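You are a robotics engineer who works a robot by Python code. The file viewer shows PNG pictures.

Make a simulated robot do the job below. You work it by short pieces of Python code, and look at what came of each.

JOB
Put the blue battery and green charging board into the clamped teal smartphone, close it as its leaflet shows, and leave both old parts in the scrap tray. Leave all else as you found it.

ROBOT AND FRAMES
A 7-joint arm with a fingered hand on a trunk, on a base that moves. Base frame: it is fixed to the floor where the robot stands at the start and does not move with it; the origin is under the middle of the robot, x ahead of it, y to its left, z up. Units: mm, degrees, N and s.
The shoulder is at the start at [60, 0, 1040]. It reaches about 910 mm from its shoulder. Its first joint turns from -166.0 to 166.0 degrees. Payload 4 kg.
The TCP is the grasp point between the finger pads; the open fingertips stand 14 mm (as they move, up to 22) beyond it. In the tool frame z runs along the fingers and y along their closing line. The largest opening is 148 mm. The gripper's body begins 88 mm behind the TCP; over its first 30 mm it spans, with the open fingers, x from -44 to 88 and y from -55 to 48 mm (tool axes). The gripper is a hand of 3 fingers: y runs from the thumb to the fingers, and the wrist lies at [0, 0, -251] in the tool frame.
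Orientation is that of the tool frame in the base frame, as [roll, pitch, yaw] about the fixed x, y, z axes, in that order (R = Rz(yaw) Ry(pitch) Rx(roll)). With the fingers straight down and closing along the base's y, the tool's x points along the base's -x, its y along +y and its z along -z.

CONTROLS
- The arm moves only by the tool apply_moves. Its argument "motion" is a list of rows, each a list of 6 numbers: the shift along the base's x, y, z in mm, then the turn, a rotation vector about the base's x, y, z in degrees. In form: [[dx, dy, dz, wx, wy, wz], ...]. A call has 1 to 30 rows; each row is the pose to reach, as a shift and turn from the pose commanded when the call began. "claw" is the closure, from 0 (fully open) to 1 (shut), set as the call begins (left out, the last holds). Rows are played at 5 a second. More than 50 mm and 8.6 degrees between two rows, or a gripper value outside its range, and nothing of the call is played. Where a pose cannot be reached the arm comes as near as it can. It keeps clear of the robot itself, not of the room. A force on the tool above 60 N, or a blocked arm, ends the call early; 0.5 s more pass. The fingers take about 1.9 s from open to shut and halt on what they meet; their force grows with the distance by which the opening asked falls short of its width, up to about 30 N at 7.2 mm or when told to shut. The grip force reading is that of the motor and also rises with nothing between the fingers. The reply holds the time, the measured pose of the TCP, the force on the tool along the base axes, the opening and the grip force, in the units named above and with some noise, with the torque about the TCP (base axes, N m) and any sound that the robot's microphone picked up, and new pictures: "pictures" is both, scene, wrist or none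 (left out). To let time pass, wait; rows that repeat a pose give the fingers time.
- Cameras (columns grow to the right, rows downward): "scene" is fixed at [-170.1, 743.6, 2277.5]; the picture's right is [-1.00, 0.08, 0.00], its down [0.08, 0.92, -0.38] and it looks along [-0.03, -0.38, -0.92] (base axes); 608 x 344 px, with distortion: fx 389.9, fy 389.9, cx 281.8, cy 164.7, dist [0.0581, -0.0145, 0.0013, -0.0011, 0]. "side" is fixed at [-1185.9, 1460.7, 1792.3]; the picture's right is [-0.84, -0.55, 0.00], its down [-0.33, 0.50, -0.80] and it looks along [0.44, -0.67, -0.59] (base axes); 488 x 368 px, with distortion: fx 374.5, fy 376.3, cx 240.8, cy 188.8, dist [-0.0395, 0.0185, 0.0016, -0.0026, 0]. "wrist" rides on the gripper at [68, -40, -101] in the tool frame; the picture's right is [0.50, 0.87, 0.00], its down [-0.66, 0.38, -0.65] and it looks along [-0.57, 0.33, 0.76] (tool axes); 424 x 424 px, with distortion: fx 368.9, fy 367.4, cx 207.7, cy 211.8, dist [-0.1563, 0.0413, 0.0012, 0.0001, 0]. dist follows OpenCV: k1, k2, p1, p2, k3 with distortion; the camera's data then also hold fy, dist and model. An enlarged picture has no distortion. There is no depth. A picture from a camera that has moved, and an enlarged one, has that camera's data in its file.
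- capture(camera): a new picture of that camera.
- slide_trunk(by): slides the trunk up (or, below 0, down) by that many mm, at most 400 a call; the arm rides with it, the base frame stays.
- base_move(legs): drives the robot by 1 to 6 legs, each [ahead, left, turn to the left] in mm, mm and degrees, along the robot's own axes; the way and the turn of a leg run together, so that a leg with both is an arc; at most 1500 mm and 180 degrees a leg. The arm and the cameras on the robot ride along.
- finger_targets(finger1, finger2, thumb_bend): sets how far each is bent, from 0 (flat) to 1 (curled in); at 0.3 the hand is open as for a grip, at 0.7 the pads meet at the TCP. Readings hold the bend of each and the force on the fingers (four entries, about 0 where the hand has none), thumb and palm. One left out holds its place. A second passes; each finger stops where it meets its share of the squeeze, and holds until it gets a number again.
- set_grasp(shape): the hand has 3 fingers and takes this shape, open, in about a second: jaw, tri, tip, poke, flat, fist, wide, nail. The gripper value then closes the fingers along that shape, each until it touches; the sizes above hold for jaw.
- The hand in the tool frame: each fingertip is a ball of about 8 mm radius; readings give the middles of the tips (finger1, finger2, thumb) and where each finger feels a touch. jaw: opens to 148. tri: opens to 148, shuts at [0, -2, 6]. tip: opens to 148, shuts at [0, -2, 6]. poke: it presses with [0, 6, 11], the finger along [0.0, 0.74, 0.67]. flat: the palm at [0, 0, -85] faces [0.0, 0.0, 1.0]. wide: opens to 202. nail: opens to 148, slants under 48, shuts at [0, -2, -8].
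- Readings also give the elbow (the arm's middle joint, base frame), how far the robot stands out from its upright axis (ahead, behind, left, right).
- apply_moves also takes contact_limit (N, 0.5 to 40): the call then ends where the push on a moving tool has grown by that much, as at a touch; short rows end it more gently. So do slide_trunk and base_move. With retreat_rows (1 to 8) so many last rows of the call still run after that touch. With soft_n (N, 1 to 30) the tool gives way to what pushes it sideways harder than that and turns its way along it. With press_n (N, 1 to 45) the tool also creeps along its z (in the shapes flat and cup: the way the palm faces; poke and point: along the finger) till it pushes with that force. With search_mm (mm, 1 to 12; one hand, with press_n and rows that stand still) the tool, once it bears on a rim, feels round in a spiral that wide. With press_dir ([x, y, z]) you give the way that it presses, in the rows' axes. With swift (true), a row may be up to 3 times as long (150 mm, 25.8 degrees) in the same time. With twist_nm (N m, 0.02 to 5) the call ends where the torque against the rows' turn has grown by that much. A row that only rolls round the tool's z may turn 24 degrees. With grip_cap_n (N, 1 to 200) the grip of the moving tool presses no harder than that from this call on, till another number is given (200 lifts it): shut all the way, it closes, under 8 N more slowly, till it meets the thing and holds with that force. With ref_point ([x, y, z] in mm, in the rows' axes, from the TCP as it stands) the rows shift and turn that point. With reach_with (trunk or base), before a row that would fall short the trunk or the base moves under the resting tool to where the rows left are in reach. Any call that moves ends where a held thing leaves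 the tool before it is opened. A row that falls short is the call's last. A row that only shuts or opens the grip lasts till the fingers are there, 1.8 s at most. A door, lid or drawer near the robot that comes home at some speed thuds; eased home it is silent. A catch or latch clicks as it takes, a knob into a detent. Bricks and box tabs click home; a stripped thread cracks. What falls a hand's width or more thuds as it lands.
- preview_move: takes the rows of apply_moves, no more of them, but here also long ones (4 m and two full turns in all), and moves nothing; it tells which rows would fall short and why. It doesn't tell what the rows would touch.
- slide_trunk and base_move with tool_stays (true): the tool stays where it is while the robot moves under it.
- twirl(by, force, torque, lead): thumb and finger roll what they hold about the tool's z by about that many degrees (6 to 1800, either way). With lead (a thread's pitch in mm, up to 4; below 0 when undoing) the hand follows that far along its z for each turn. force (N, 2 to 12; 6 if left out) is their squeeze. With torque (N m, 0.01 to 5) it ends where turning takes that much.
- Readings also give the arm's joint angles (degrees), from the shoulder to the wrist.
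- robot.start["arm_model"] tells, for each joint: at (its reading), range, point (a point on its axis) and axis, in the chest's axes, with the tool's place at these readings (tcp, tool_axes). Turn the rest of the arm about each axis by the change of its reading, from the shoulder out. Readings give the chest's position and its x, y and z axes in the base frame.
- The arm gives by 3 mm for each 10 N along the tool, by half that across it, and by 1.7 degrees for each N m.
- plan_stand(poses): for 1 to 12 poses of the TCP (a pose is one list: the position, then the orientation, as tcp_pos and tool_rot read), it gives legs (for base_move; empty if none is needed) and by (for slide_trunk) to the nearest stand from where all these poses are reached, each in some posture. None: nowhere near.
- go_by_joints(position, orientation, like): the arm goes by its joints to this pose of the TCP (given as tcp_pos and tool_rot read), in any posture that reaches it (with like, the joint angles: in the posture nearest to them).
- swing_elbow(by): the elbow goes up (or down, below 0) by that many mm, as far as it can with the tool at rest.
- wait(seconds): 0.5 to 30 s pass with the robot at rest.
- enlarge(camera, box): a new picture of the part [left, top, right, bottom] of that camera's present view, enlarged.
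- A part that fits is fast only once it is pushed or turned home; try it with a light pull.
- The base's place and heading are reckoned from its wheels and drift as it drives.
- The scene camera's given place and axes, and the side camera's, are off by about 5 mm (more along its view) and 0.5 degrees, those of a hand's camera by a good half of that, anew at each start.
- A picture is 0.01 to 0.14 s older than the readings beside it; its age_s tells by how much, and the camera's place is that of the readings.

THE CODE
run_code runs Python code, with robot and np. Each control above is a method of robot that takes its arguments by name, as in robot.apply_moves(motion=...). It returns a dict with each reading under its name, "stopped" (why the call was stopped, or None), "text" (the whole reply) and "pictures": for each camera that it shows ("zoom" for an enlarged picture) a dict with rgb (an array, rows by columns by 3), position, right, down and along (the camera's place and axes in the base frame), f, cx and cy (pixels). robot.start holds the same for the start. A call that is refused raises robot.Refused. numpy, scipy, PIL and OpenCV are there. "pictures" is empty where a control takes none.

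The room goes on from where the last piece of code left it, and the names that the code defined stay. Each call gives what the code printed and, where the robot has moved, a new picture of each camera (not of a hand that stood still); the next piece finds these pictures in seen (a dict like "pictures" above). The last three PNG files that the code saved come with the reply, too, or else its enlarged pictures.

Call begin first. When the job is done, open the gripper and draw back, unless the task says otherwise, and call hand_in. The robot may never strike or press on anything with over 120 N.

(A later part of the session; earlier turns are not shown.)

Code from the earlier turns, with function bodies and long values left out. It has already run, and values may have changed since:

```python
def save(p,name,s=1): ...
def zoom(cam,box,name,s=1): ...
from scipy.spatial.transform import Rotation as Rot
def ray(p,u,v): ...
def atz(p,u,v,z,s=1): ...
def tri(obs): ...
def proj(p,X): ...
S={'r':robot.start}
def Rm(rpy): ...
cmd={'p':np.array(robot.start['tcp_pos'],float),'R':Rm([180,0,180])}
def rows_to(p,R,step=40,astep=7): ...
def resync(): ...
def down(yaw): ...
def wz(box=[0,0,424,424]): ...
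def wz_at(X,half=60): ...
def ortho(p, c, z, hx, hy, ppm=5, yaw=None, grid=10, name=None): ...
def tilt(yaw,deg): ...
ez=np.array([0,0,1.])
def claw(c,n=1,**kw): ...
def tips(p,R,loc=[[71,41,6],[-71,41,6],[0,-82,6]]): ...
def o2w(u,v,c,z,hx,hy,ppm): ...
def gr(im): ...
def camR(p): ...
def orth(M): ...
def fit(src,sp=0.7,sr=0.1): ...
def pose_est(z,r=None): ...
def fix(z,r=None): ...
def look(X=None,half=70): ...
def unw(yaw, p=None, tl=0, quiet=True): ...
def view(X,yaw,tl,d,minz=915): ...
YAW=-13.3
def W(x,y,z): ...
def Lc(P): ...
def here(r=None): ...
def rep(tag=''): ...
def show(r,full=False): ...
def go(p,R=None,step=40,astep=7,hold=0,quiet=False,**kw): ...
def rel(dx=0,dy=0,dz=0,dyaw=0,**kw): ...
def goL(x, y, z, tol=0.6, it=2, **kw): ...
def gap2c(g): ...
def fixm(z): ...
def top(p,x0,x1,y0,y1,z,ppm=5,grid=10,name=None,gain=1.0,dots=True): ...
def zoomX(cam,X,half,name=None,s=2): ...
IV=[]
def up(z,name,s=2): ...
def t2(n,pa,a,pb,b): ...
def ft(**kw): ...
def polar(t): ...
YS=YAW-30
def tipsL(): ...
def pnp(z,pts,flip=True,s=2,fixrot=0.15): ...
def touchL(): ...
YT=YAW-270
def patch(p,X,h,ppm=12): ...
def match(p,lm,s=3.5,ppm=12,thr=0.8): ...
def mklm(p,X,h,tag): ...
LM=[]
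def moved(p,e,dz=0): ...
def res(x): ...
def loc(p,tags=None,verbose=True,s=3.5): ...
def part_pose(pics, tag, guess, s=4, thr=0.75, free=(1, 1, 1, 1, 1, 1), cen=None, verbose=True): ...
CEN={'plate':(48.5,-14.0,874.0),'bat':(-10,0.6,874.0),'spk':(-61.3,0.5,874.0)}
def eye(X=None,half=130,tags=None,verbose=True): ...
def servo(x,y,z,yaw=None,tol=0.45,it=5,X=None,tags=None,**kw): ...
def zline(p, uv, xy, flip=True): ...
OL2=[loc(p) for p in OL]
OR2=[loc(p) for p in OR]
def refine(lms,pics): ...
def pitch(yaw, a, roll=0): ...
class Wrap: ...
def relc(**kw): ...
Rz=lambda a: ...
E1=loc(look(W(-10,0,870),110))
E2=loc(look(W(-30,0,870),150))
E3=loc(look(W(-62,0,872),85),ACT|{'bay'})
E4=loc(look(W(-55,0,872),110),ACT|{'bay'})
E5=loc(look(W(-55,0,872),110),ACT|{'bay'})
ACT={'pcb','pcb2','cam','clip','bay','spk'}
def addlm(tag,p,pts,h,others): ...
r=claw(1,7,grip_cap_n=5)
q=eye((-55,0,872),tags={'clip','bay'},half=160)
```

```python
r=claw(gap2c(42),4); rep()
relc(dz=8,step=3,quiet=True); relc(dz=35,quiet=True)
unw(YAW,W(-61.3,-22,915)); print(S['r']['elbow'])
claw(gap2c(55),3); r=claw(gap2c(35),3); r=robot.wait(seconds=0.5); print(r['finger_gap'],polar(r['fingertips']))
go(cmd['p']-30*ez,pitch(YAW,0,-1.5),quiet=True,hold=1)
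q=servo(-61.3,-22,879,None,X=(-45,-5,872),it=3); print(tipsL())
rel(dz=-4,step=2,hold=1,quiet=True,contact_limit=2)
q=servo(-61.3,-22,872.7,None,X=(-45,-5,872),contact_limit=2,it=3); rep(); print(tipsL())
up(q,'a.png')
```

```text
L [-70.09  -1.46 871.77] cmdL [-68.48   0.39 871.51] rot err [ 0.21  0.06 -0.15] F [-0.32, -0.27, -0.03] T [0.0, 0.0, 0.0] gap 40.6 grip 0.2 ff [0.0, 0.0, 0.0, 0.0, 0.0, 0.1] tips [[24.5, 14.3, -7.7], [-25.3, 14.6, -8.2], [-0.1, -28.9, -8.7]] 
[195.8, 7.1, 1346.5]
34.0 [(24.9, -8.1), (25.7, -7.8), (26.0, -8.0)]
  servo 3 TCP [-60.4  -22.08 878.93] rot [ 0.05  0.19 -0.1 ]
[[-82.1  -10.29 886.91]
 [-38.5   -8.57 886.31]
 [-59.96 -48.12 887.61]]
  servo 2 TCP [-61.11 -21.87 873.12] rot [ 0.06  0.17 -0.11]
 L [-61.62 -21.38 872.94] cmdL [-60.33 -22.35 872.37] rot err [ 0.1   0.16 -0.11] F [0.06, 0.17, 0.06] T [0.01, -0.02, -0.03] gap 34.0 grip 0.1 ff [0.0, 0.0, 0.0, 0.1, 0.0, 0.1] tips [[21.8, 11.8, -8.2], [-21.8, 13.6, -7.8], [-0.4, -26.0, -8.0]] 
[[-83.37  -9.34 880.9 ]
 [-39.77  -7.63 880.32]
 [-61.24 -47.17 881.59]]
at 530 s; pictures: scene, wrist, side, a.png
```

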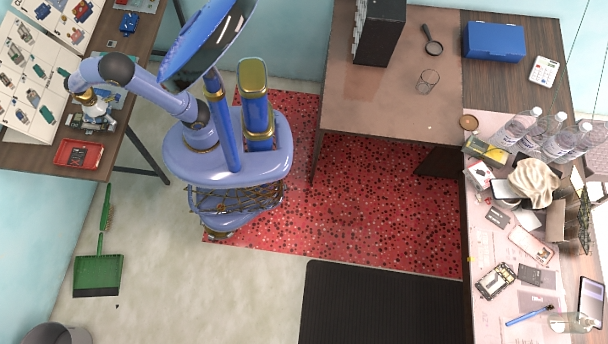

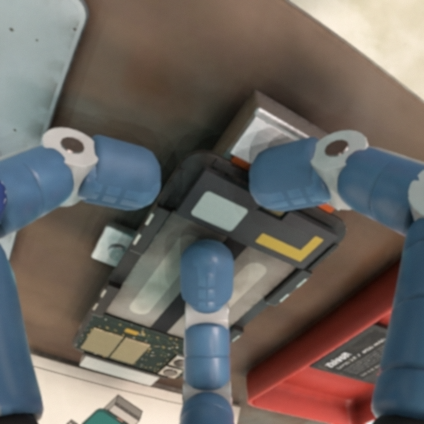

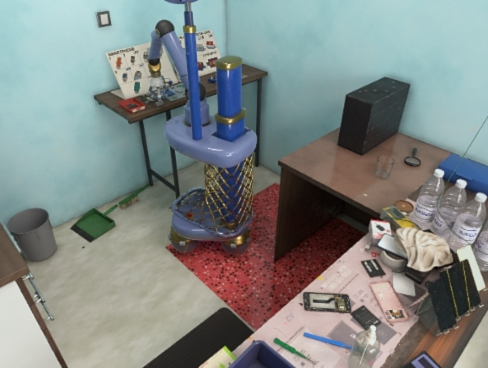

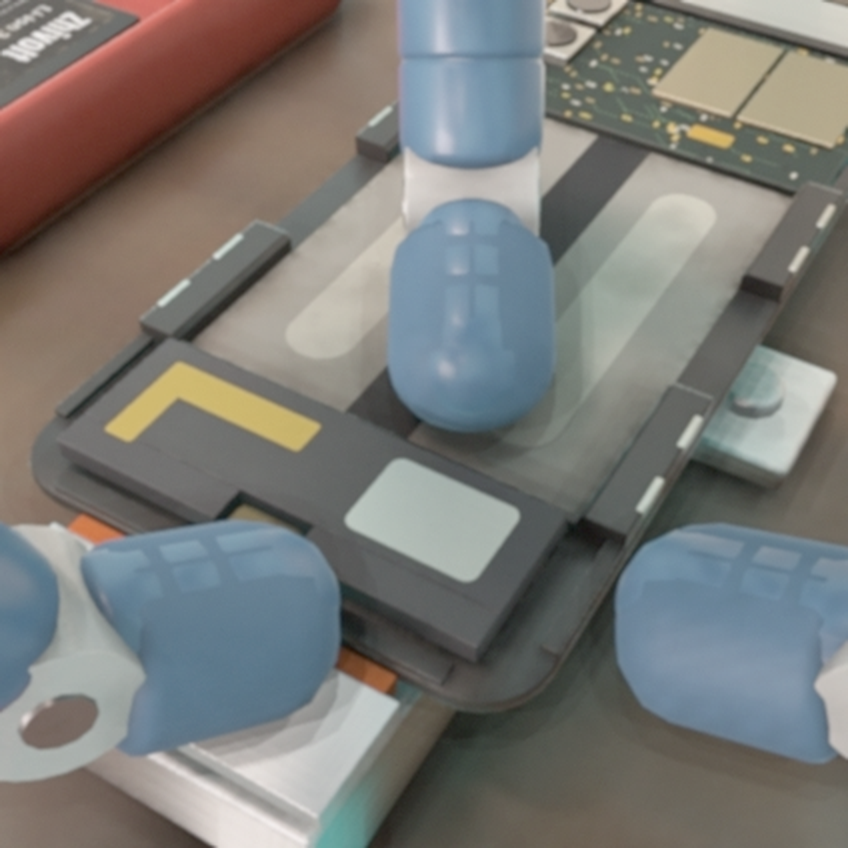

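```python
rel(dz=-0.8,hold=2,contact_limit=2); q=eye((-45,-5,872))
r=claw(1,8,grip_cap_n=4); rep(); print(touchL())
show(robot.wait(seconds=0.7)); print(touchL())
q=eye((-45,-5,872),tags={'clip','bay','pcb2'},half=150); up(q,'a.png'); gs=part_pose([q],'spk',[0]*6)
```

```text
L [-60.78 -23.2  871.48] cmdL [-60.33 -22.35 871.57] rot err [ 0.05  0.19 -0.14] F [-0.24, -0.18, -0.26] T [0.01, -0.01, 0.0] gap 34.0 grip 0.1 ff [0.1, 0.0, 0.0, 0.1, 0.0, 0.0] tips [[21.8, 11.8, -8.2], [-21.8, 13.6, -7.8], [-0.4, -26.0, -8.0]] 
  loc n 33 good 31 med 0.17 shift [-0.12  0.33  0.35] TCP [-60.9  -22.78 871.86]
 L [-60.74 -22.92 871.99] cmdL [-60.33 -22.35 871.57] rot err [ 0.06  0.18 -0.14] F [0.01, -0.44, 0.73] T [-0.01, -0.02, 0.02] gap 17.0 grip 3.0 ff [3.3, 3.2, 0.0, 0.0, 2.5, 0.0] tips [[18.2, 9.2, -8.7], [-18.9, 10.4, -8.0], [-0.3, -11.6, -8.5]] 
    touch [[11.5, 10.9, 0.1], [-11.5, 11.2, 0.3], [0.1, -6.3, -0.9]]
[[-72.2, -12.0, 871.6], [-49.2, -11.8, 871.4], [-60.8, -29.2, 873.1]]
 L [-60.74 -22.92 871.99] cmdL [-60.33 -22.35 871.57] rot err [ 0.06  0.18 -0.14] F [-0.17, -0.62, 0.69] T [0.01, -0.02, 0.02] gap 17.0 grip 3.1 ff [3.3, 3.4, 0.0, 0.0, 2.5, 0.0] tips [[18.2, 9.2, -8.7], [-18.9, 10.4, -8.0], [-0.3, -11.6, -8.5]] 
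    touch [[10.8, 11.4, 0.0], [-12.0, 12.4, -0.5], [0.0, -5.9, -1.9]]
[[-71.5, -11.5, 871.7], [-48.7, -10.5, 872.1], [-60.7, -28.8, 874.0]]
  loc n 17 good 12 med 0.21 shift [-0.19  0.45  0.46] TCP [-60.92 -22.46 872.45]
  part spk n 8 good 7 med 0.2 off [-0.04  0.16 -0.02] rot [-0.12 -0.72 -0.21] sd [0.41 0.31 0.59 0.55 0.54 0.38]
at 535 s; pictures: scene, wrist, side, a.png
```

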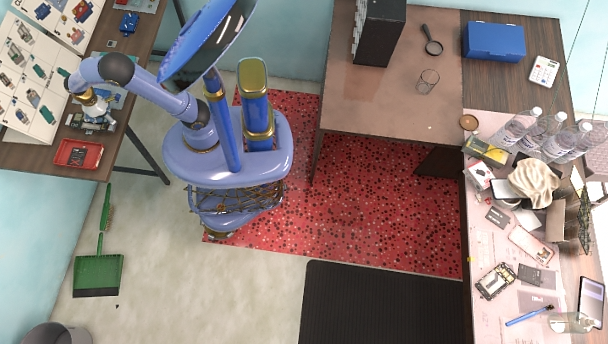

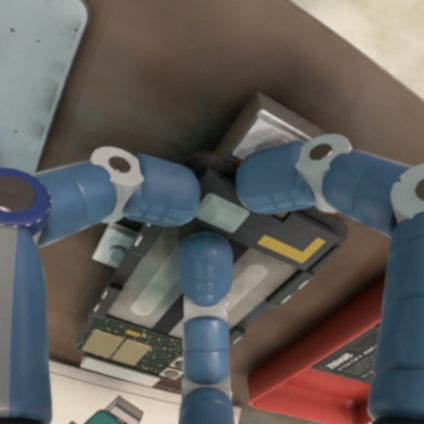

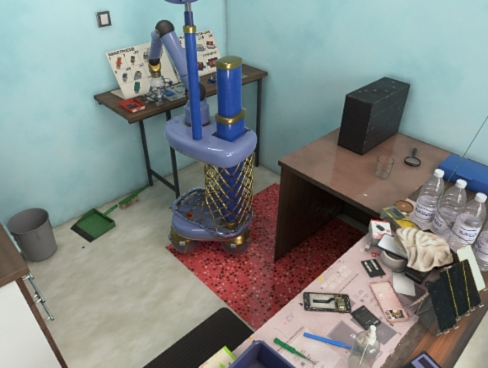

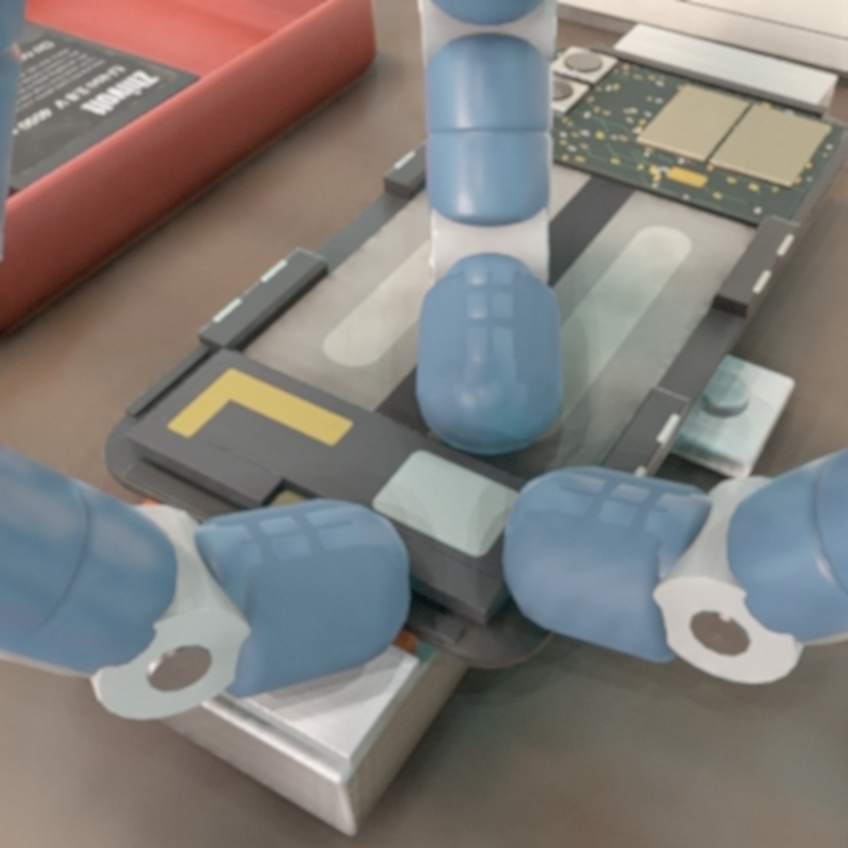

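```python
r=claw(gap2c(33),4)
q=servo(-61.3,-22.3,873.0,None,X=(-45,-5,872),contact_limit=2,it=4,tol=0.35); rep()
r=claw(1,8,grip_cap_n=4); rep(); print(touchL())
show(robot.wait(seconds=0.7)); print(touchL())
q=eye((-45,-5,872),tags={'clip','bay','pcb2'},half=150); up(q,'a.png'); gs=part_pose([q],'spk',[0]*6)
```

```text
servo 4 TCP [-61.6  -23.28 873.2 ] rot [ 0.07  0.16 -0.1 ]
 L [-61.25 -23.67 873.71] cmdL [-60.79 -22.01 873.43] rot err [ 0.09  0.16 -0.12] F [-0.17, -0.14, -0.21] T [-0.03, -0.02, -0.04] gap 33.7 grip 0.1 ff [0.0, 0.0, 0.0, 0.0, 0.1, 0.0] tips [[20.5, 12.2, -8.6], [-21.9, 12.7, -7.6], [0.1, -24.6, -7.3]] 
 L [-61.35 -23.9  874.15] cmdL [-60.79 -22.01 873.43] rot err [ 0.09  0.17 -0.11] F [-0.98, -0.55, 0.42] T [0.01, 0.0, 0.02] gap 13.7 grip 4.1 ff [3.6, 2.1, 0.1, 0.0, 3.7, 0.1] tips [[16.5, 8.6, -8.5], [-16.6, 8.7, -7.9], [-0.4, -9.6, -8.2]] 
    touch [[11.2, 10.0, -0.3], [-11.0, 10.8, -1.0], [-0.9, -4.0, 0.0]]
[[-72.5, -13.9, 874.2], [-50.3, -13.1, 874.8], [-60.5, -27.9, 874.2]]
 L [-61.32 -23.84 874.15] cmdL [-60.79 -22.01 873.43] rot err [ 0.09  0.17 -0.11] F [-2.07, -1.56, 1.13] T [0.03, 0.0, 0.02] gap 13.6 grip 3.5 ff [3.7, 2.8, 0.0, 0.0, 3.9, 0.1] tips [[16.5, 8.6, -8.5], [-16.6, 8.7, -7.9], [-0.4, -9.6, -8.2]] 
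    touch [[11.0, 9.9, 0.6], [-10.9, 10.7, -1.1], [0.5, -5.4, 0.1]]
[[-72.3, -13.9, 873.3], [-50.4, -13.1, 874.9], [-61.8, -29.2, 874.2]]
  loc n 16 good 15 med 0.2 shift [-0.33  0.52 -0.48] TCP [-61.66 -23.35 873.66]
  part spk n 8 good 7 med 0.19 off [ 0.    0.24 -0.12] rot [-0.16 -0.82 -0.35] sd [0.5  0.37 0.7  0.64 0.55 0.43]
at 544 s; pictures: scene, wrist, side, a.png
```

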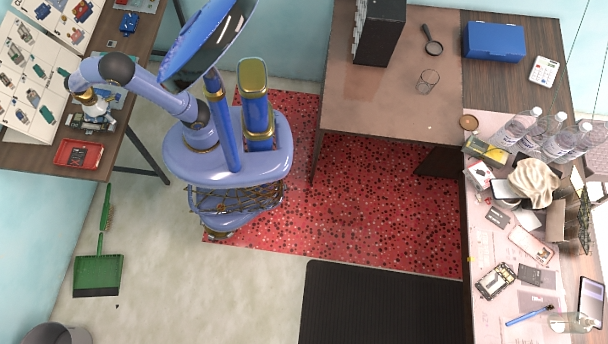

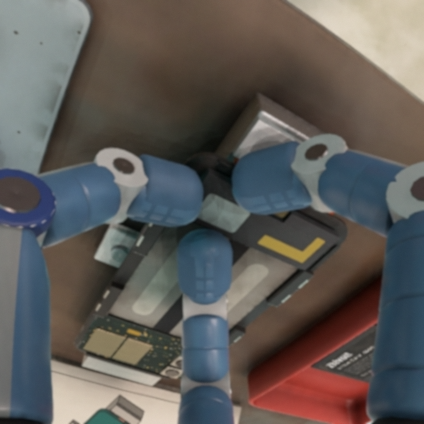

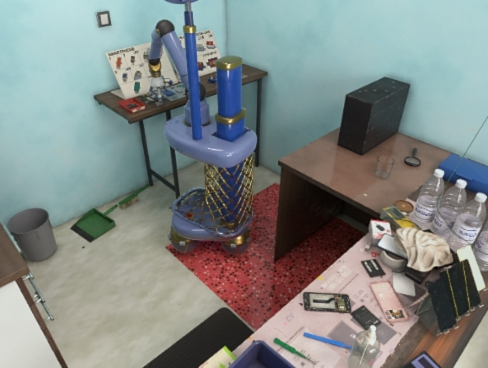

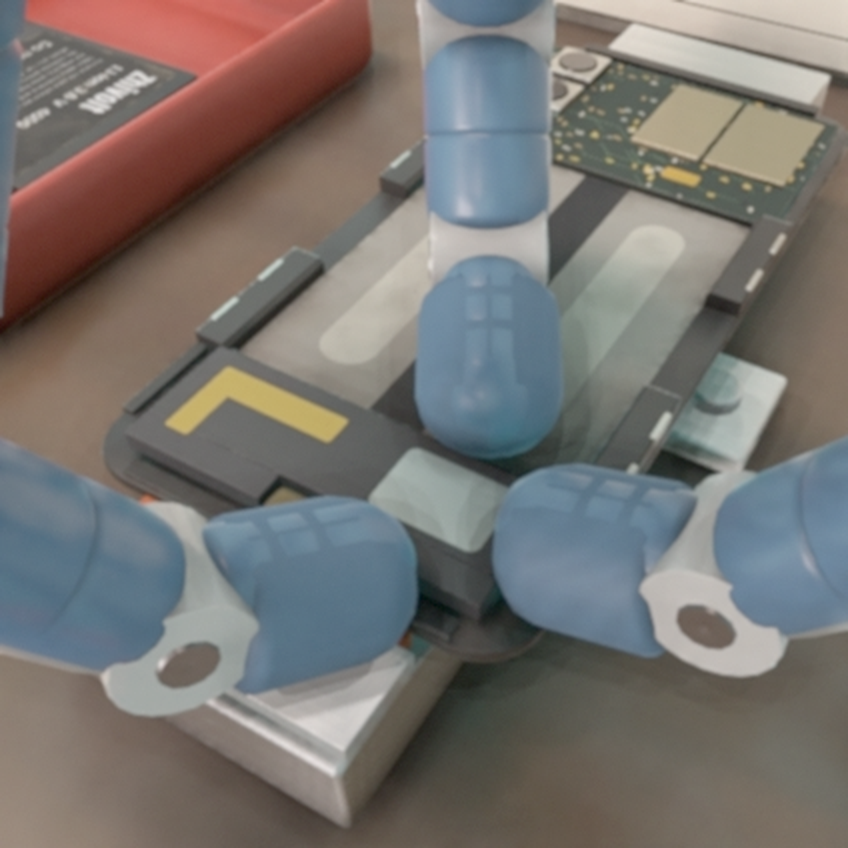

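```python
rel(dx=-0.6,dy=-0.4,dz=-1.2,hold=2)
r=claw(1,4,grip_cap_n=8); rep(); print(touchL())
for i in range(8):
    if 'heard' in S['r']: break
    r=rel(dz=0.7,hold=2)
    if r['stopped']: break
print(touchL())
q=eye((-45,-5,872),tags={'clip','bay','pcb2'},half=150); up(q,'a.png'); gs=part_pose([q],'spk',[0,0,1,0,0,0])
```

```text
L [-61.34 -23.71 873.99] cmdL [-61.39 -22.41 872.23] rot err [ 0.07  0.11 -0.12] F [-1.33, -2.96, 3.59] T [-0.02, 0.02, 0.04] gap 13.6 grip 4.2 ff [3.9, 2.9, 0.0, 0.1, 5.0, 0.0] tips [[16.5, 8.6, -8.5], [-17.5, 9.0, -8.8], [-0.3, -10.9, -6.9]] 
    touch [[10.9, 10.7, 0.3], [-10.8, 10.5, -0.5], [0.4, -5.1, -0.3]]
 L [-61.36 -23.66 873.84] cmdL [-61.39 -22.41 872.23] rot err [ 0.06  0.11 -0.11] F [-1.51, -2.73, 2.5] T [-0.01, 0.02, 0.0] gap 13.7 grip 8.5 ff [6.9, 5.2, 0.1, 0.0, 7.3, 0.0] tips [[16.9, 8.0, -8.1], [-17.5, 9.0, -8.8], [0.4, -10.5, -8.0]] 
    touch [[10.6, 10.7, 0.3], [-11.4, 9.7, -1.2], [0.2, -5.7, 0.6]]
[[-71.9, -13.0, 873.3], [-49.9, -14.0, 874.8], [-61.6, -29.4, 873.4]]
 L [-61.4  -23.97 873.9 ] cmdL [-61.39 -22.41 872.93] rot err [ 0.08  0.17 -0.1 ] F [-0.48, -1.55, 0.1] T [0.01, -0.02, 0.03] gap 13.3 grip 8.0 ff [6.7, 5.1, 0.0, 0.0, 6.0, 0.1] tips [[16.9, 8.0, -8.1], [-17.5, 9.0, -8.8], [0.2, -10.1, -8.1]] 
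    touch [[10.7, 9.7, 0.6], [-10.9, 9.9, -1.0], [-0.2, -5.5, -0.2]]
 L [-61.26 -24.07 874.09] cmdL [-61.39 -22.41 873.63] rot err [ 0.1   0.28 -0.12] F [-2.94, -1.34, 0.05] T [-0.01, 0.02, 0.01] gap 12.8 grip 7.9 ff [6.6, 5.5, 0.0, 0.0, 5.3, 0.1] tips [[16.9, 8.0, -8.1], [-17.5, 9.0, -8.8], [0.2, -10.1, -8.1]] 
    touch [[10.8, 10.7, 0.2], [-9.8, 10.3, -1.2], [-0.7, -4.5, 0.7]]
 L [-61.31 -24.21 874.18] cmdL [-61.39 -22.41 874.33] rot err [ 0.08  0.2  -0.12] F [-0.99, -1.07, -0.51] T [-0.02, -0.01, 0.03] gap 12.6 grip 7.8 ff [6.4, 5.9, 0.0, 0.0, 4.9, 0.0] tips [[16.9, 8.0, -8.1], [-17.5, 9.0, -8.8], [0.2, -10.1, -8.1]] 
    touch [[11.1, 10.4, 0.0], [-11.1, 10.1, -1.0], [-0.1, -5.1, -0.6]]
 L [-60.62 -24.86 874.93] cmdL [-61.39 -22.41 875.03] rot err [ 0.08  0.19 -0.12] F [-0.78, -0.91, -2.44] T [-0.01, 0.03, 0.04] gap 12.1 grip 8.3 ff [6.3, 5.4, 0.0, 0.0, 4.0, 0.0] tips [[17.0, 8.1, -6.7], [-17.0, 8.9, -9.2], [0.2, -10.1, -8.1]] 
    touch [[10.9, 10.7, 0.7], [-11.6, 10.3, -0.7], [-0.1, -5.2, 0.8]]
 L [-60.65 -26.24 877.48] cmdL [-60.24 -26.71 877.3 ] rot err [-0.    0.08 -0.02] F [-1.21, -2.15, 0.02] T [0.03, -0.02, 0.02] gap 5.7 grip 8.3 ff [0.0, 0.1, 0.0, 0.0, 5.9, 0.0] tips [[7.7, 4.8, -12.0], [-8.7, 4.7, -12.0], [0.4, -6.8, -8.5]] STOP stopped in row 3: the held thing left the tool; the commanded pose is now the measured one
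    touch [None, None, [3.6, -0.8, -3.7]]
    heard pop, pop
    stopped in row 3 the held thing left the tool; the commanded pose is now the measured one
[None, None, [-64.2, -26.9, 881.2]]
  loc n 16 good 14 med 0.27 shift [-0.13  1.21 -0.28] TCP [-60.73 -25.04 877.23]
  part spk n 4 good 3 med 0.03 off [-1.42  3.31  0.6 ] rot [-2.06  0.08 -1.24] sd [0.36 0.29 0.52 0.42 0.71 0.3 ]
at 549 s; pictures: scene, wrist, side, a.png
```

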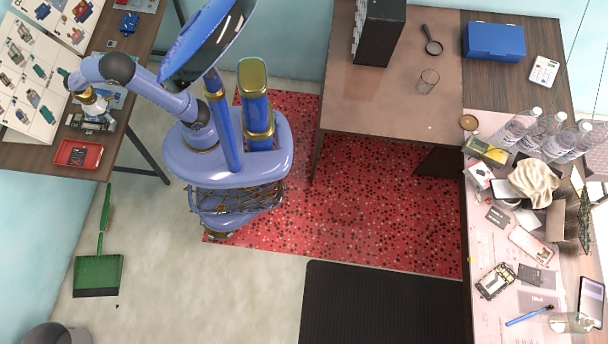

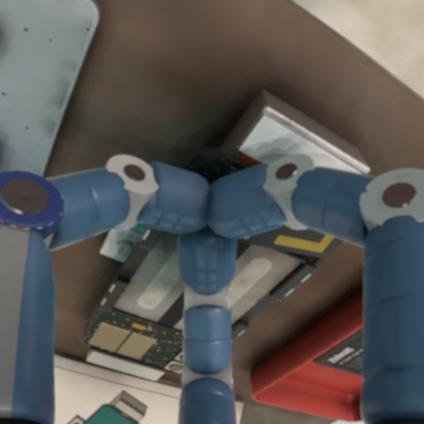

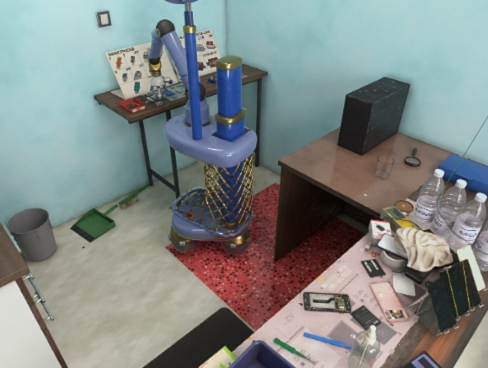

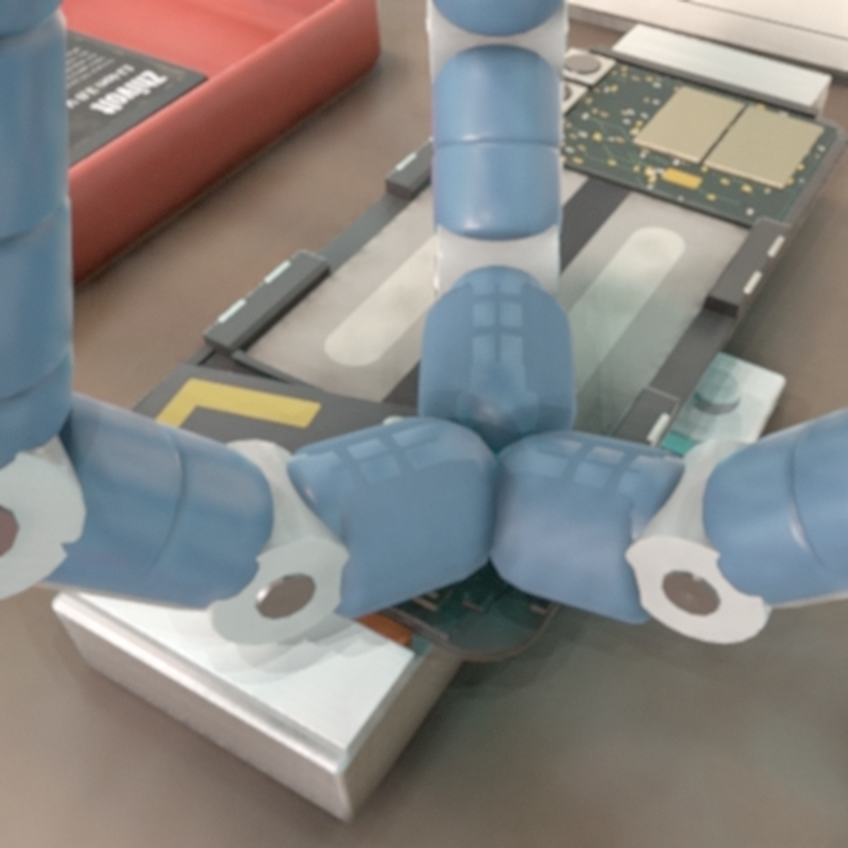

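```python
relc(dz=20,step=5,quiet=True); claw(0,4); relc(dz=20,quiet=True)
ACT={'pcb','pcb2','cam','clip','bay'}
S['yaw']=YAW
view(W(-45,0,872),YS,25,200,minz=900); q1=loc(look(W(-45,0,872),110))
top(q1,-90,-20,-45,45,874,11,name='a.png',gain=1.6,grid=5,dots=False)
view(W(-55,0,872),YAW+20,-3,165,minz=895); q2=loc(look(W(-50,0,872),130)); up(q2,'b.png')
```

```text
loc n 12 good 10 med 0.19 shift [-0.   -0.01 -0.1 ] TCP [-71.1    2.38 939.72]
  loc n 29 good 29 med 0.15 shift [-0.4  -0.6   0.41] TCP [-75.51 -20.15 903.71]
at 557 s; pictures: scene, wrist, side, a.png, b.png
```

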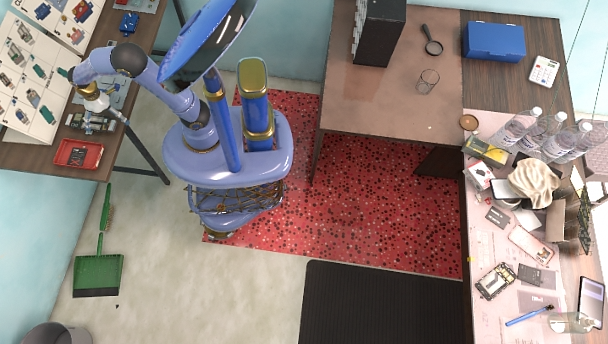

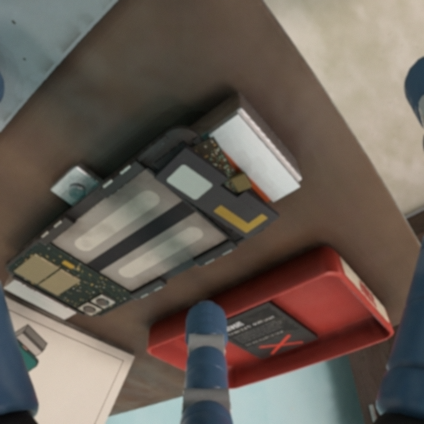

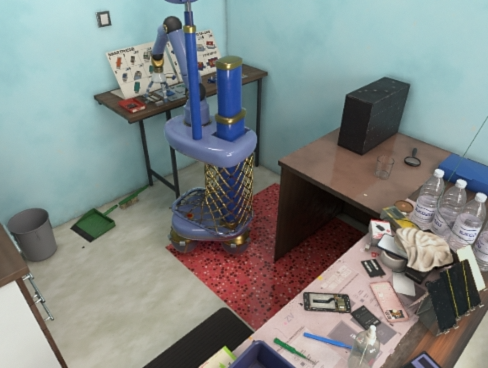

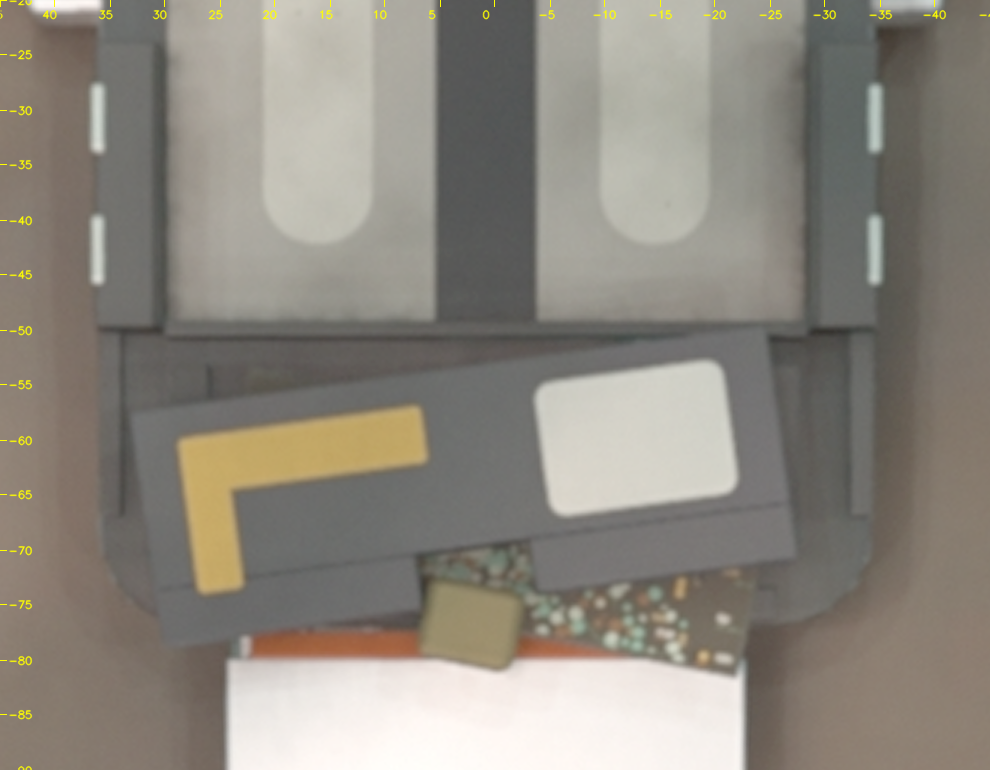

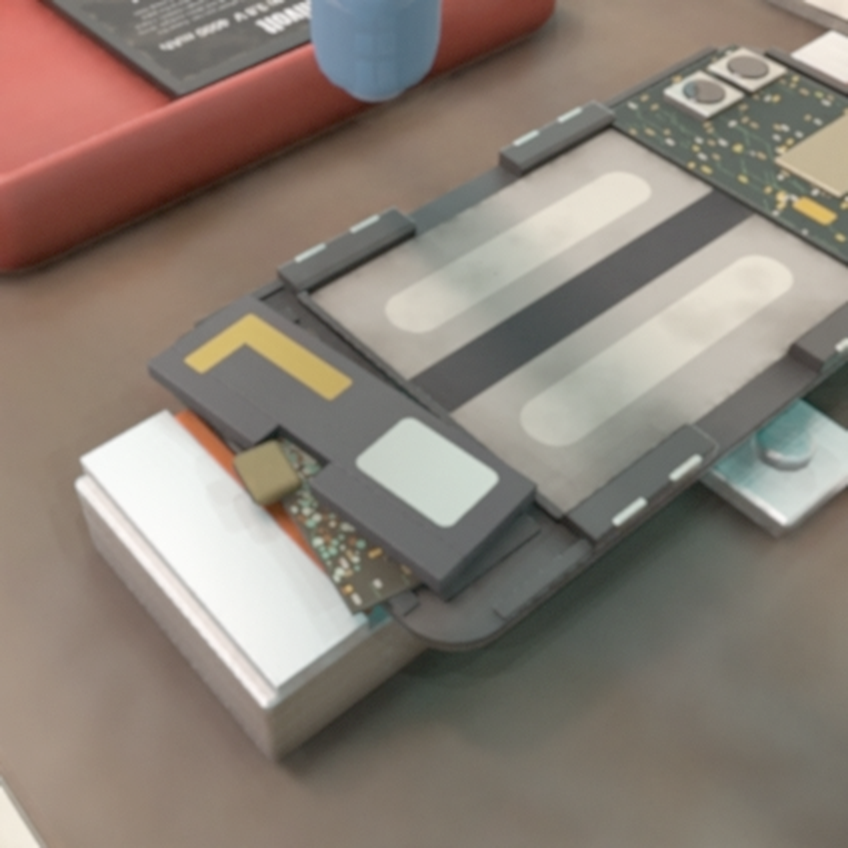

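```python
gs=part_pose([q1,q2],'spk',[-3,2.6,1,0,0,7.4])
def spk_pt(g,X,tag='spk'):
    C=np.array(CEN[tag]); return C+g[:3]+Rot.from_rotvec(g[3:],degrees=True).apply(np.array(X,float)-C)
for X in [(-51,29.4,874),(-71.7,29.4,874),(-51,-28.6,874),(-71.7,-28.6,874),(-71.7,-11,874),(-51,-11,874),(-71.7,12,874),(-51,12,874)]: print(X,spk_pt(gs,X))
for n,a,b in [('board corner',(735,676),(357,612)),('usb',(472,625),(267,472))]:
    Xa=W(-20-(a[1]+.5)/11,45-(a[0]+.5)/11,874); u,v=proj(q1,Xa)[0]
    print(n,Lc(tri([(q1,u,v),(q2,847-b[0],847-b[1],2)])[0]))
```

```text
part spk n 18 good 18 med 0.12 off [-2.77  2.06  0.84] rot [-0.05 -0.11  7.85] sd [0.03 0.03 0.07 0.18 0.51 0.09]
(-51, 29.4, 874) [-57.82  32.59 874.83]
(-71.7, 29.4, 874) [-78.33  29.76 874.8 ]
(-51, -28.6, 874) [-49.89 -24.86 874.89]
(-71.7, -28.6, 874) [-70.4  -27.69 874.85]
(-71.7, -11, 874) [-72.81 -10.26 874.83]
(-51, -11, 874) [-52.3   -7.43 874.87]
(-71.7, 12, 874) [-75.95  12.53 874.81]
(-51, 12, 874) [-55.44  15.36 874.85]
board corner [-80.93 -22.36 871.35]
usb [-76.76   2.02 873.58]
at 557 s; pictures: none, as the robot has not moved
```

```python
c=spk_pt(gs,(-61.35,-21.5,874)); print(c)
rel(dz=10,quiet=True)
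claw(gap2c(55),5); r=claw(gap2c(35),3)
unw(YAW+7.85,W(c[0],c[1],890)); print(S['r']['finger_gap'],polar(S['r']['fingertips']))
q=servo(c[0],c[1],880,YAW+7.85,X=(-40,-5,872),it=2)
rel(dz=-4,step=2,hold=1,quiet=True,contact_limit=2)
q=servo(c[0],c[1],873.3,None,X=(-40,-5,872),contact_limit=2,it=4,tol=0.4); rep()
r=claw(1,10,grip_cap_n=3); rep(); print(touchL())
show(robot.wait(seconds=0.7)); print(touchL())
q=eye((-45,-5,872),half=150); up(q,'a.png'); gs=part_pose([q],'spk',gs)
```

```text
[-61.12 -19.24 874.86]
35.3 [(25.5, -8.6), (25.2, -8.9), (24.9, -7.3)]
  servo 2 TCP [-61.39 -19.62 880.6 ] rot [0.1  0.   0.03]
  servo 2 TCP [-61.19 -19.64 872.98] rot [-0.04 -0.03  0.18]
 L [-61.3  -20.03 873.32] cmdL [-61.11 -22.08 872.94] rot err [-0.07 -0.04  0.19] F [-0.03, -0.17, -0.24] T [0.01, -0.01, 0.0] gap 35.3 grip 0.1 ff [0.0, 0.0, 0.0, 0.0, 0.1, 0.0] tips [[22.1, 12.7, -8.6], [-21.5, 13.1, -8.9], [-0.1, -24.9, -7.3]] 
 L [-61.3  -20.03 873.57] cmdL [-61.11 -22.08 872.94] rot err [-0.07 -0.05  0.19] F [0.04, 0.08, 0.33] T [0.02, -0.02, -0.02] gap 15.3 grip 2.9 ff [2.5, 2.8, 0.1, 0.0, 1.0, 0.1] tips [[18.2, 9.0, -8.2], [-16.7, 8.5, -7.7], [-1.3, -10.9, -9.3]] 
    touch [[11.2, 10.5, -0.8], [-10.1, 11.2, -1.5], [4.0, -5.6, -1.0]]
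[[-73.8, -11.2, 874.4], [-52.8, -7.5, 875.1], [-64.5, -26.1, 874.6]]
 L [-61.3  -20.03 873.57] cmdL [-61.11 -22.08 872.94] rot err [-0.07 -0.05  0.19] F [0.06, -0.12, 0.74] T [0.0, -0.01, 0.01] gap 15.3 grip 2.4 ff [2.6, 2.9, 0.0, 0.1, 0.9, 0.1] tips [[18.2, 9.0, -8.2], [-16.7, 8.5, -7.7], [-1.3, -10.9, -9.3]] 
    touch [[10.5, 11.3, -0.5], [-10.1, 11.4, -1.2], [3.4, -4.5, -0.6]]
[[-73.3, -10.3, 874.1], [-52.9, -7.3, 874.8], [-64.1, -25.0, 874.2]]
  loc n 28 good 25 med 0.18 shift [ 0.02  0.32 -0.41] TCP [-61.25 -19.64 873.21]
  part spk n 8 good 7 med 0.16 off [-3.35  3.75  0.49] rot [ 0.01 -0.3   8.7 ] sd [0.44 0.47 0.7  0.58 0.53 0.38]
at 571 s; pictures: scene, wrist, side, a.png
```

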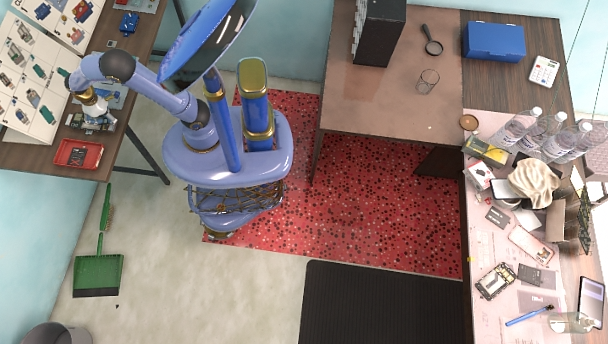

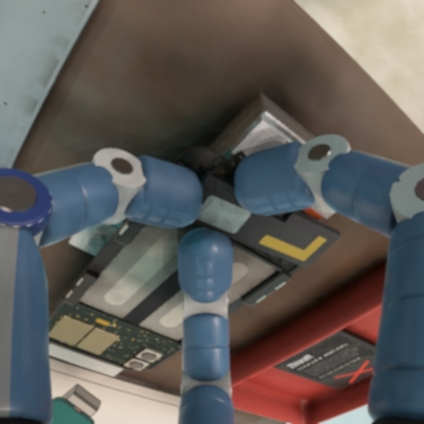

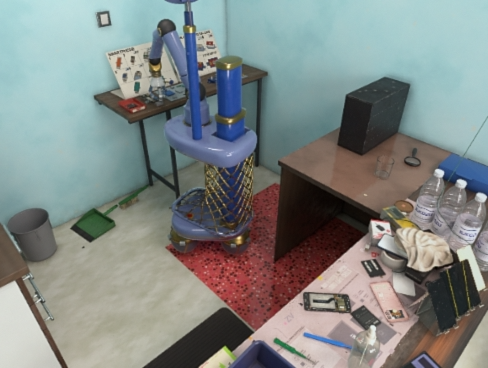

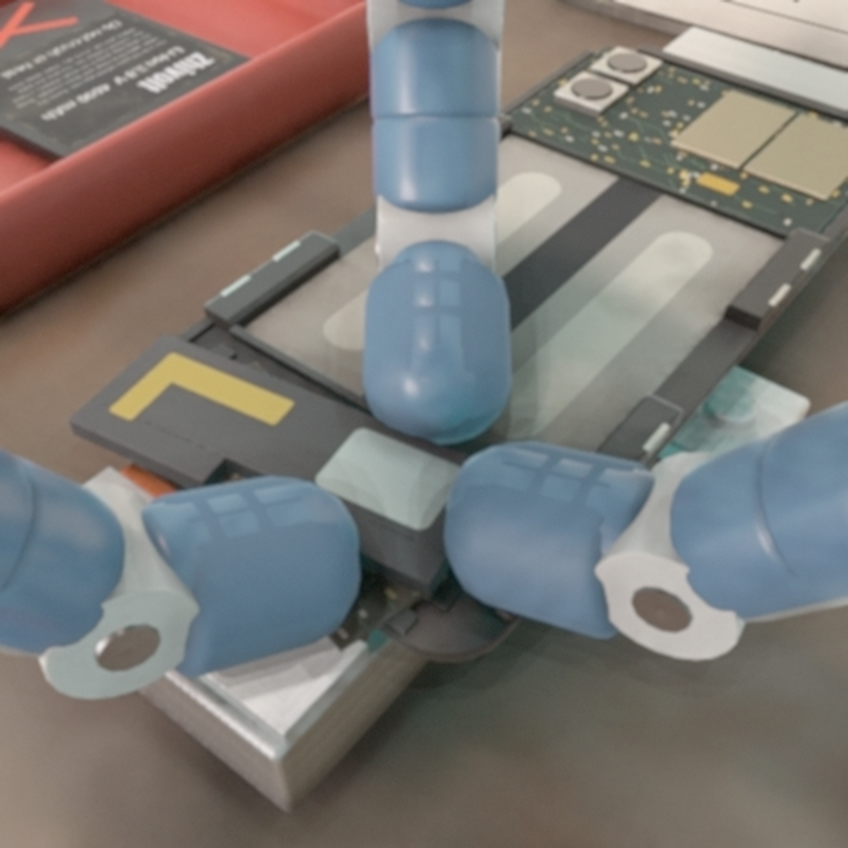

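```python
r=rel(dz=3,step=1,hold=2); r=rel(dz=5,step=1.5,hold=2)
q=eye((-45,-5,872),half=150); up(q,'a.png'); gs=part_pose([q],'spk',gs+[0,0,7,0,0,0])
```

```text
L [-60.43 -19.99 876.43] cmdL [-61.11 -22.08 875.94] rot err [-0.02  0.06  0.22] F [-0.05, -0.01, -0.01] T [0.01, -0.02, 0.0] gap 15.7 grip 3.1 ff [2.8, 2.9, 0.1, 0.0, 0.0, 0.0] tips [[16.9, 8.8, -8.7], [-16.7, 8.5, -7.7], [-1.3, -10.9, -9.3]] 
    touch [[10.9, 10.7, -1.5], [-9.5, 10.4, -0.8], None]
 L [-61.86 -20.19 880.85] cmdL [-61.11 -22.08 880.94] rot err [-0.07  0.    0.22] F [-0.44, 0.0, -0.05] T [-0.01, 0.0, 0.01] gap 15.7 grip 2.8 ff [2.5, 2.4, 0.0, 0.0, 1.2, 0.1] tips [[16.9, 8.8, -8.7], [-16.7, 8.5, -7.7], [-1.3, -10.9, -9.3]] 
    touch [[10.9, 10.8, -0.8], [-9.5, 10.3, -0.4], [-3.3, -4.6, -2.2]]
  loc n 27 good 26 med 0.14 shift [-0.44  0.51  0.2 ] TCP [-62.29 -19.57 881.1 ]
  part spk n 8 good 7 med 0.17 off [-4.08  3.81  8.37] rot [-1.33 -0.5   7.28] sd [0.44 0.46 0.68 0.56 0.53 0.38]
at 574 s; pictures: scene, wrist, side, a.png
```

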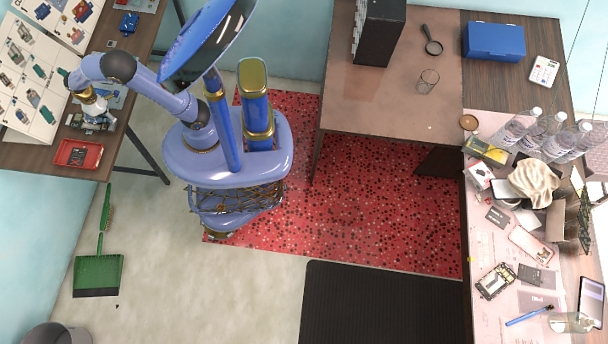

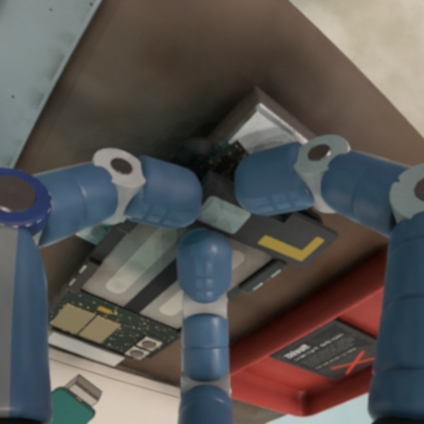

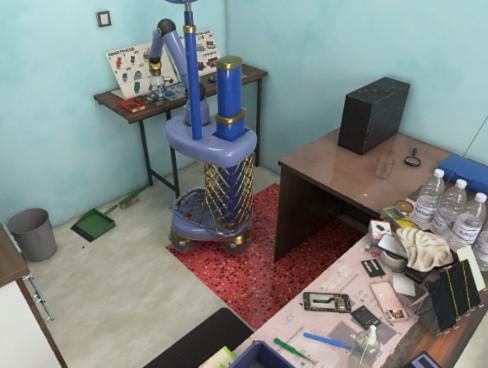

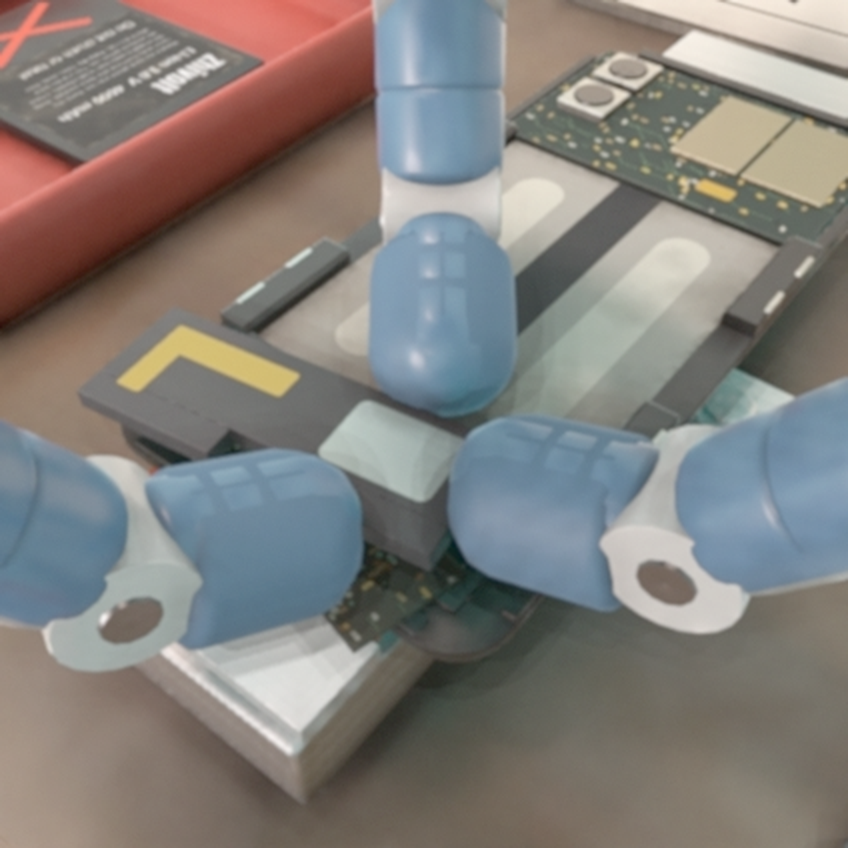

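```python
relc(dz=18,step=4,quiet=True)
def goc(p,R=None,**kw):
    for i in range(4):
        r=go(p,R,**kw)
        if not(r['stopped'] and 'held thing' in r['stopped']): break
        if max(r['finger forces'])<0.5: print('LOST'); break
    return r
r=goc(W(-60,-418,898),down(YAW),step=16,hold=2)
if max(r['finger forces'])>0.8:
    goc(cmd['p']-38*ez,step=8,quiet=True,contact_limit=3)
    r=goc(cmd['p']-13*ez,step=0.7,contact_limit=1.2); print(touchL())
save(look(),'a.png',2)
```

```text
L [ -62.03 -414.39  896.97] cmdL [ -60. -418.  898.] rot err [-0.03  0.2   0.25] F [0.08, -0.12, 0.42] T [0.01, 0.0, 0.02] gap 15.9 grip 3.6 ff [2.7, 2.6, 0.1, 0.1, 1.0, 0.0] tips [[17.1, 9.9, -7.4], [-16.7, 8.5, -7.7], [-1.3, -10.9, -9.3]] 
    touch [[9.8, 11.2, -0.6], [-10.3, 11.0, -1.0], [-4.3, -5.7, -1.6]]
 L [ -59.81 -416.52  850.15] cmdL [ -60.   -418.    850.33] rot err [-0.04  0.26  0.18] F [0.3, -0.1, 0.7] T [0.01, 0.0, -0.02] gap 15.0 grip 2.9 ff [3.3, 3.3, 0.0, 0.0, 0.7, 0.1] tips [[17.1, 9.9, -7.4], [-16.7, 8.5, -7.7], [0.0, -9.7, -8.1]] STOP stopped in row 15: the force on the tool changed by as much as was asked; the commanded pose now lies on the row's line, as far along as the tool got
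    touch [[10.5, 10.4, -0.6], [-9.7, 10.7, -1.4], [0.1, -5.3, -3.4]]
    stopped in row 15 the force on the tool changed by as much as was asked; the commanded pose now lies on the row's line, as far along as the tool got
[[-70.3, -406.2, 850.8], [-50.1, -405.8, 851.5], [-59.9, -421.8, 853.6]]
at 587 s; pictures: scene, wrist, side, a.png
```

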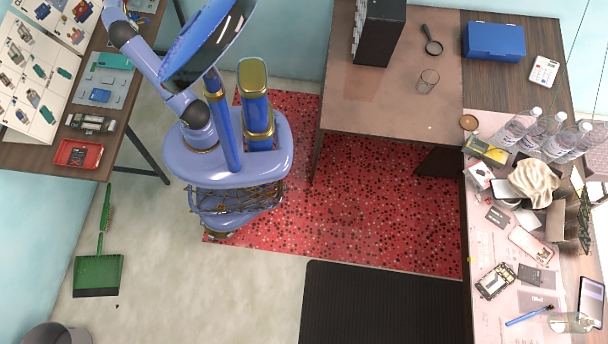

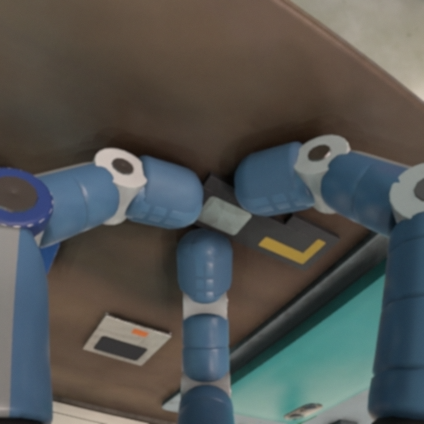

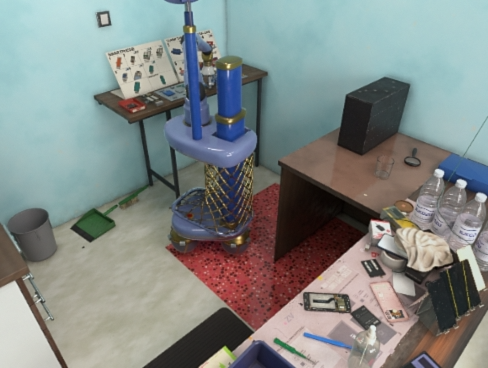

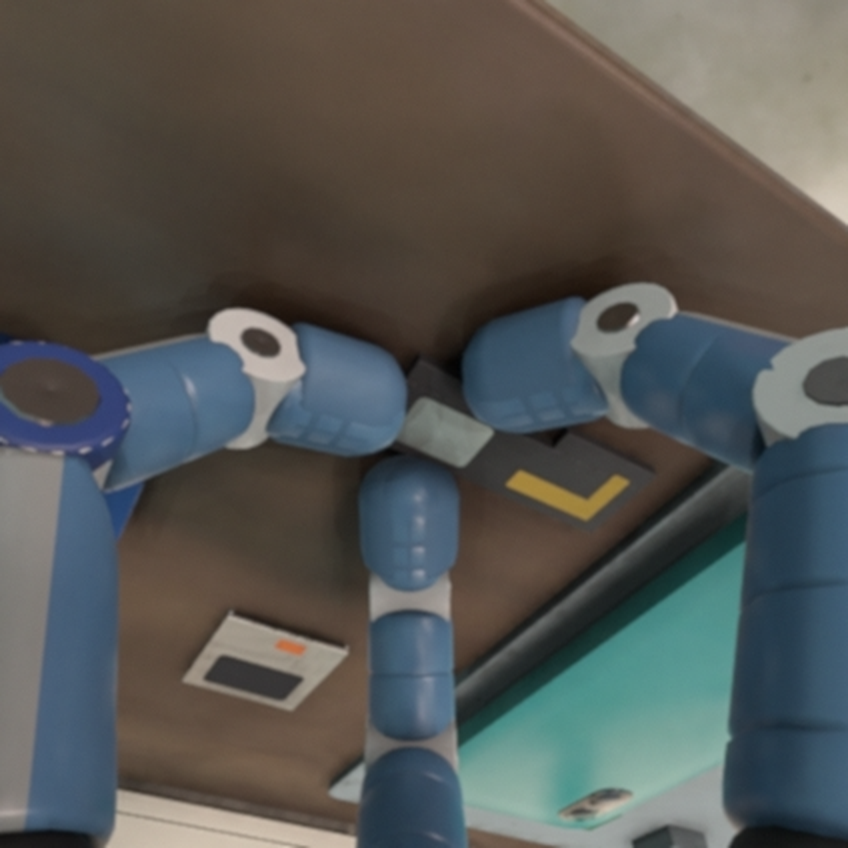

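```python
rel(dz=0.4,hold=1,quiet=True); r=claw(gap2c(36),4); rep()
relc(dz=7,step=2,quiet=True); relc(dz=25,hold=2,quiet=True)
z=look(W(-60,-395,853),130); gsp=part_pose([z],'spk',[1.3,-394,-20.5,0,0,-1],s=5); top(z,-85,-35,-435,-355,853.5,8,name='c.png',gain=1.4,grid=5)
relc(dz=40,quiet=True); claw(0,1)
S['yaw']=YAW
view(W(-50,0,872),YS,25,200,minz=900); q1=loc(look(W(-50,0,872),90))
top(q1,-88,-40,-40,40,871,13,name='a.png',gain=1.8,grid=5,dots=False)
view(W(-55,0,872),YAW+20,-3,165,minz=895); q2=loc(look(W(-50,0,872),130)); up(loc(look(W(-62,0,871),90)),'b.png')
```

```text
L [ -60.62 -415.52  850.31] cmdL [ -60.   -418.    850.73] rot err [-0.05  0.24  0.21] F [0.03, 0.1, -0.23] T [-0.01, -0.01, 0.03] gap 36.6 grip 0.0 ff [0.1, 0.0, 0.0, 0.1, 0.1, 0.0] tips [[21.8, 12.6, -7.9], [-23.5, 13.1, -8.7], [0.3, -25.3, -7.7]] 
  part spk n 6 good 5 med 0.17 off [   1.44 -392.54  -22.02] rot [-0.73 -0.45 -0.48] sd [0.46 0.33 0.82 0.85 0.87 0.42]
  loc n 8 good 8 med 0.2 shift [-0.07  0.41 -0.2 ] TCP [-75.71   5.4  941.57]
  loc n 29 good 29 med 0.18 shift [ 0.17  0.65 -0.27] TCP [-74.66 -19.62 904.12]
  loc n 6 good 6 med 0.42 shift [0.09 0.43 0.01] TCP [-74.77 -19.89 904.34]
at 599 s; pictures: scene, wrist, side, c.png, a.png, b.png
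```

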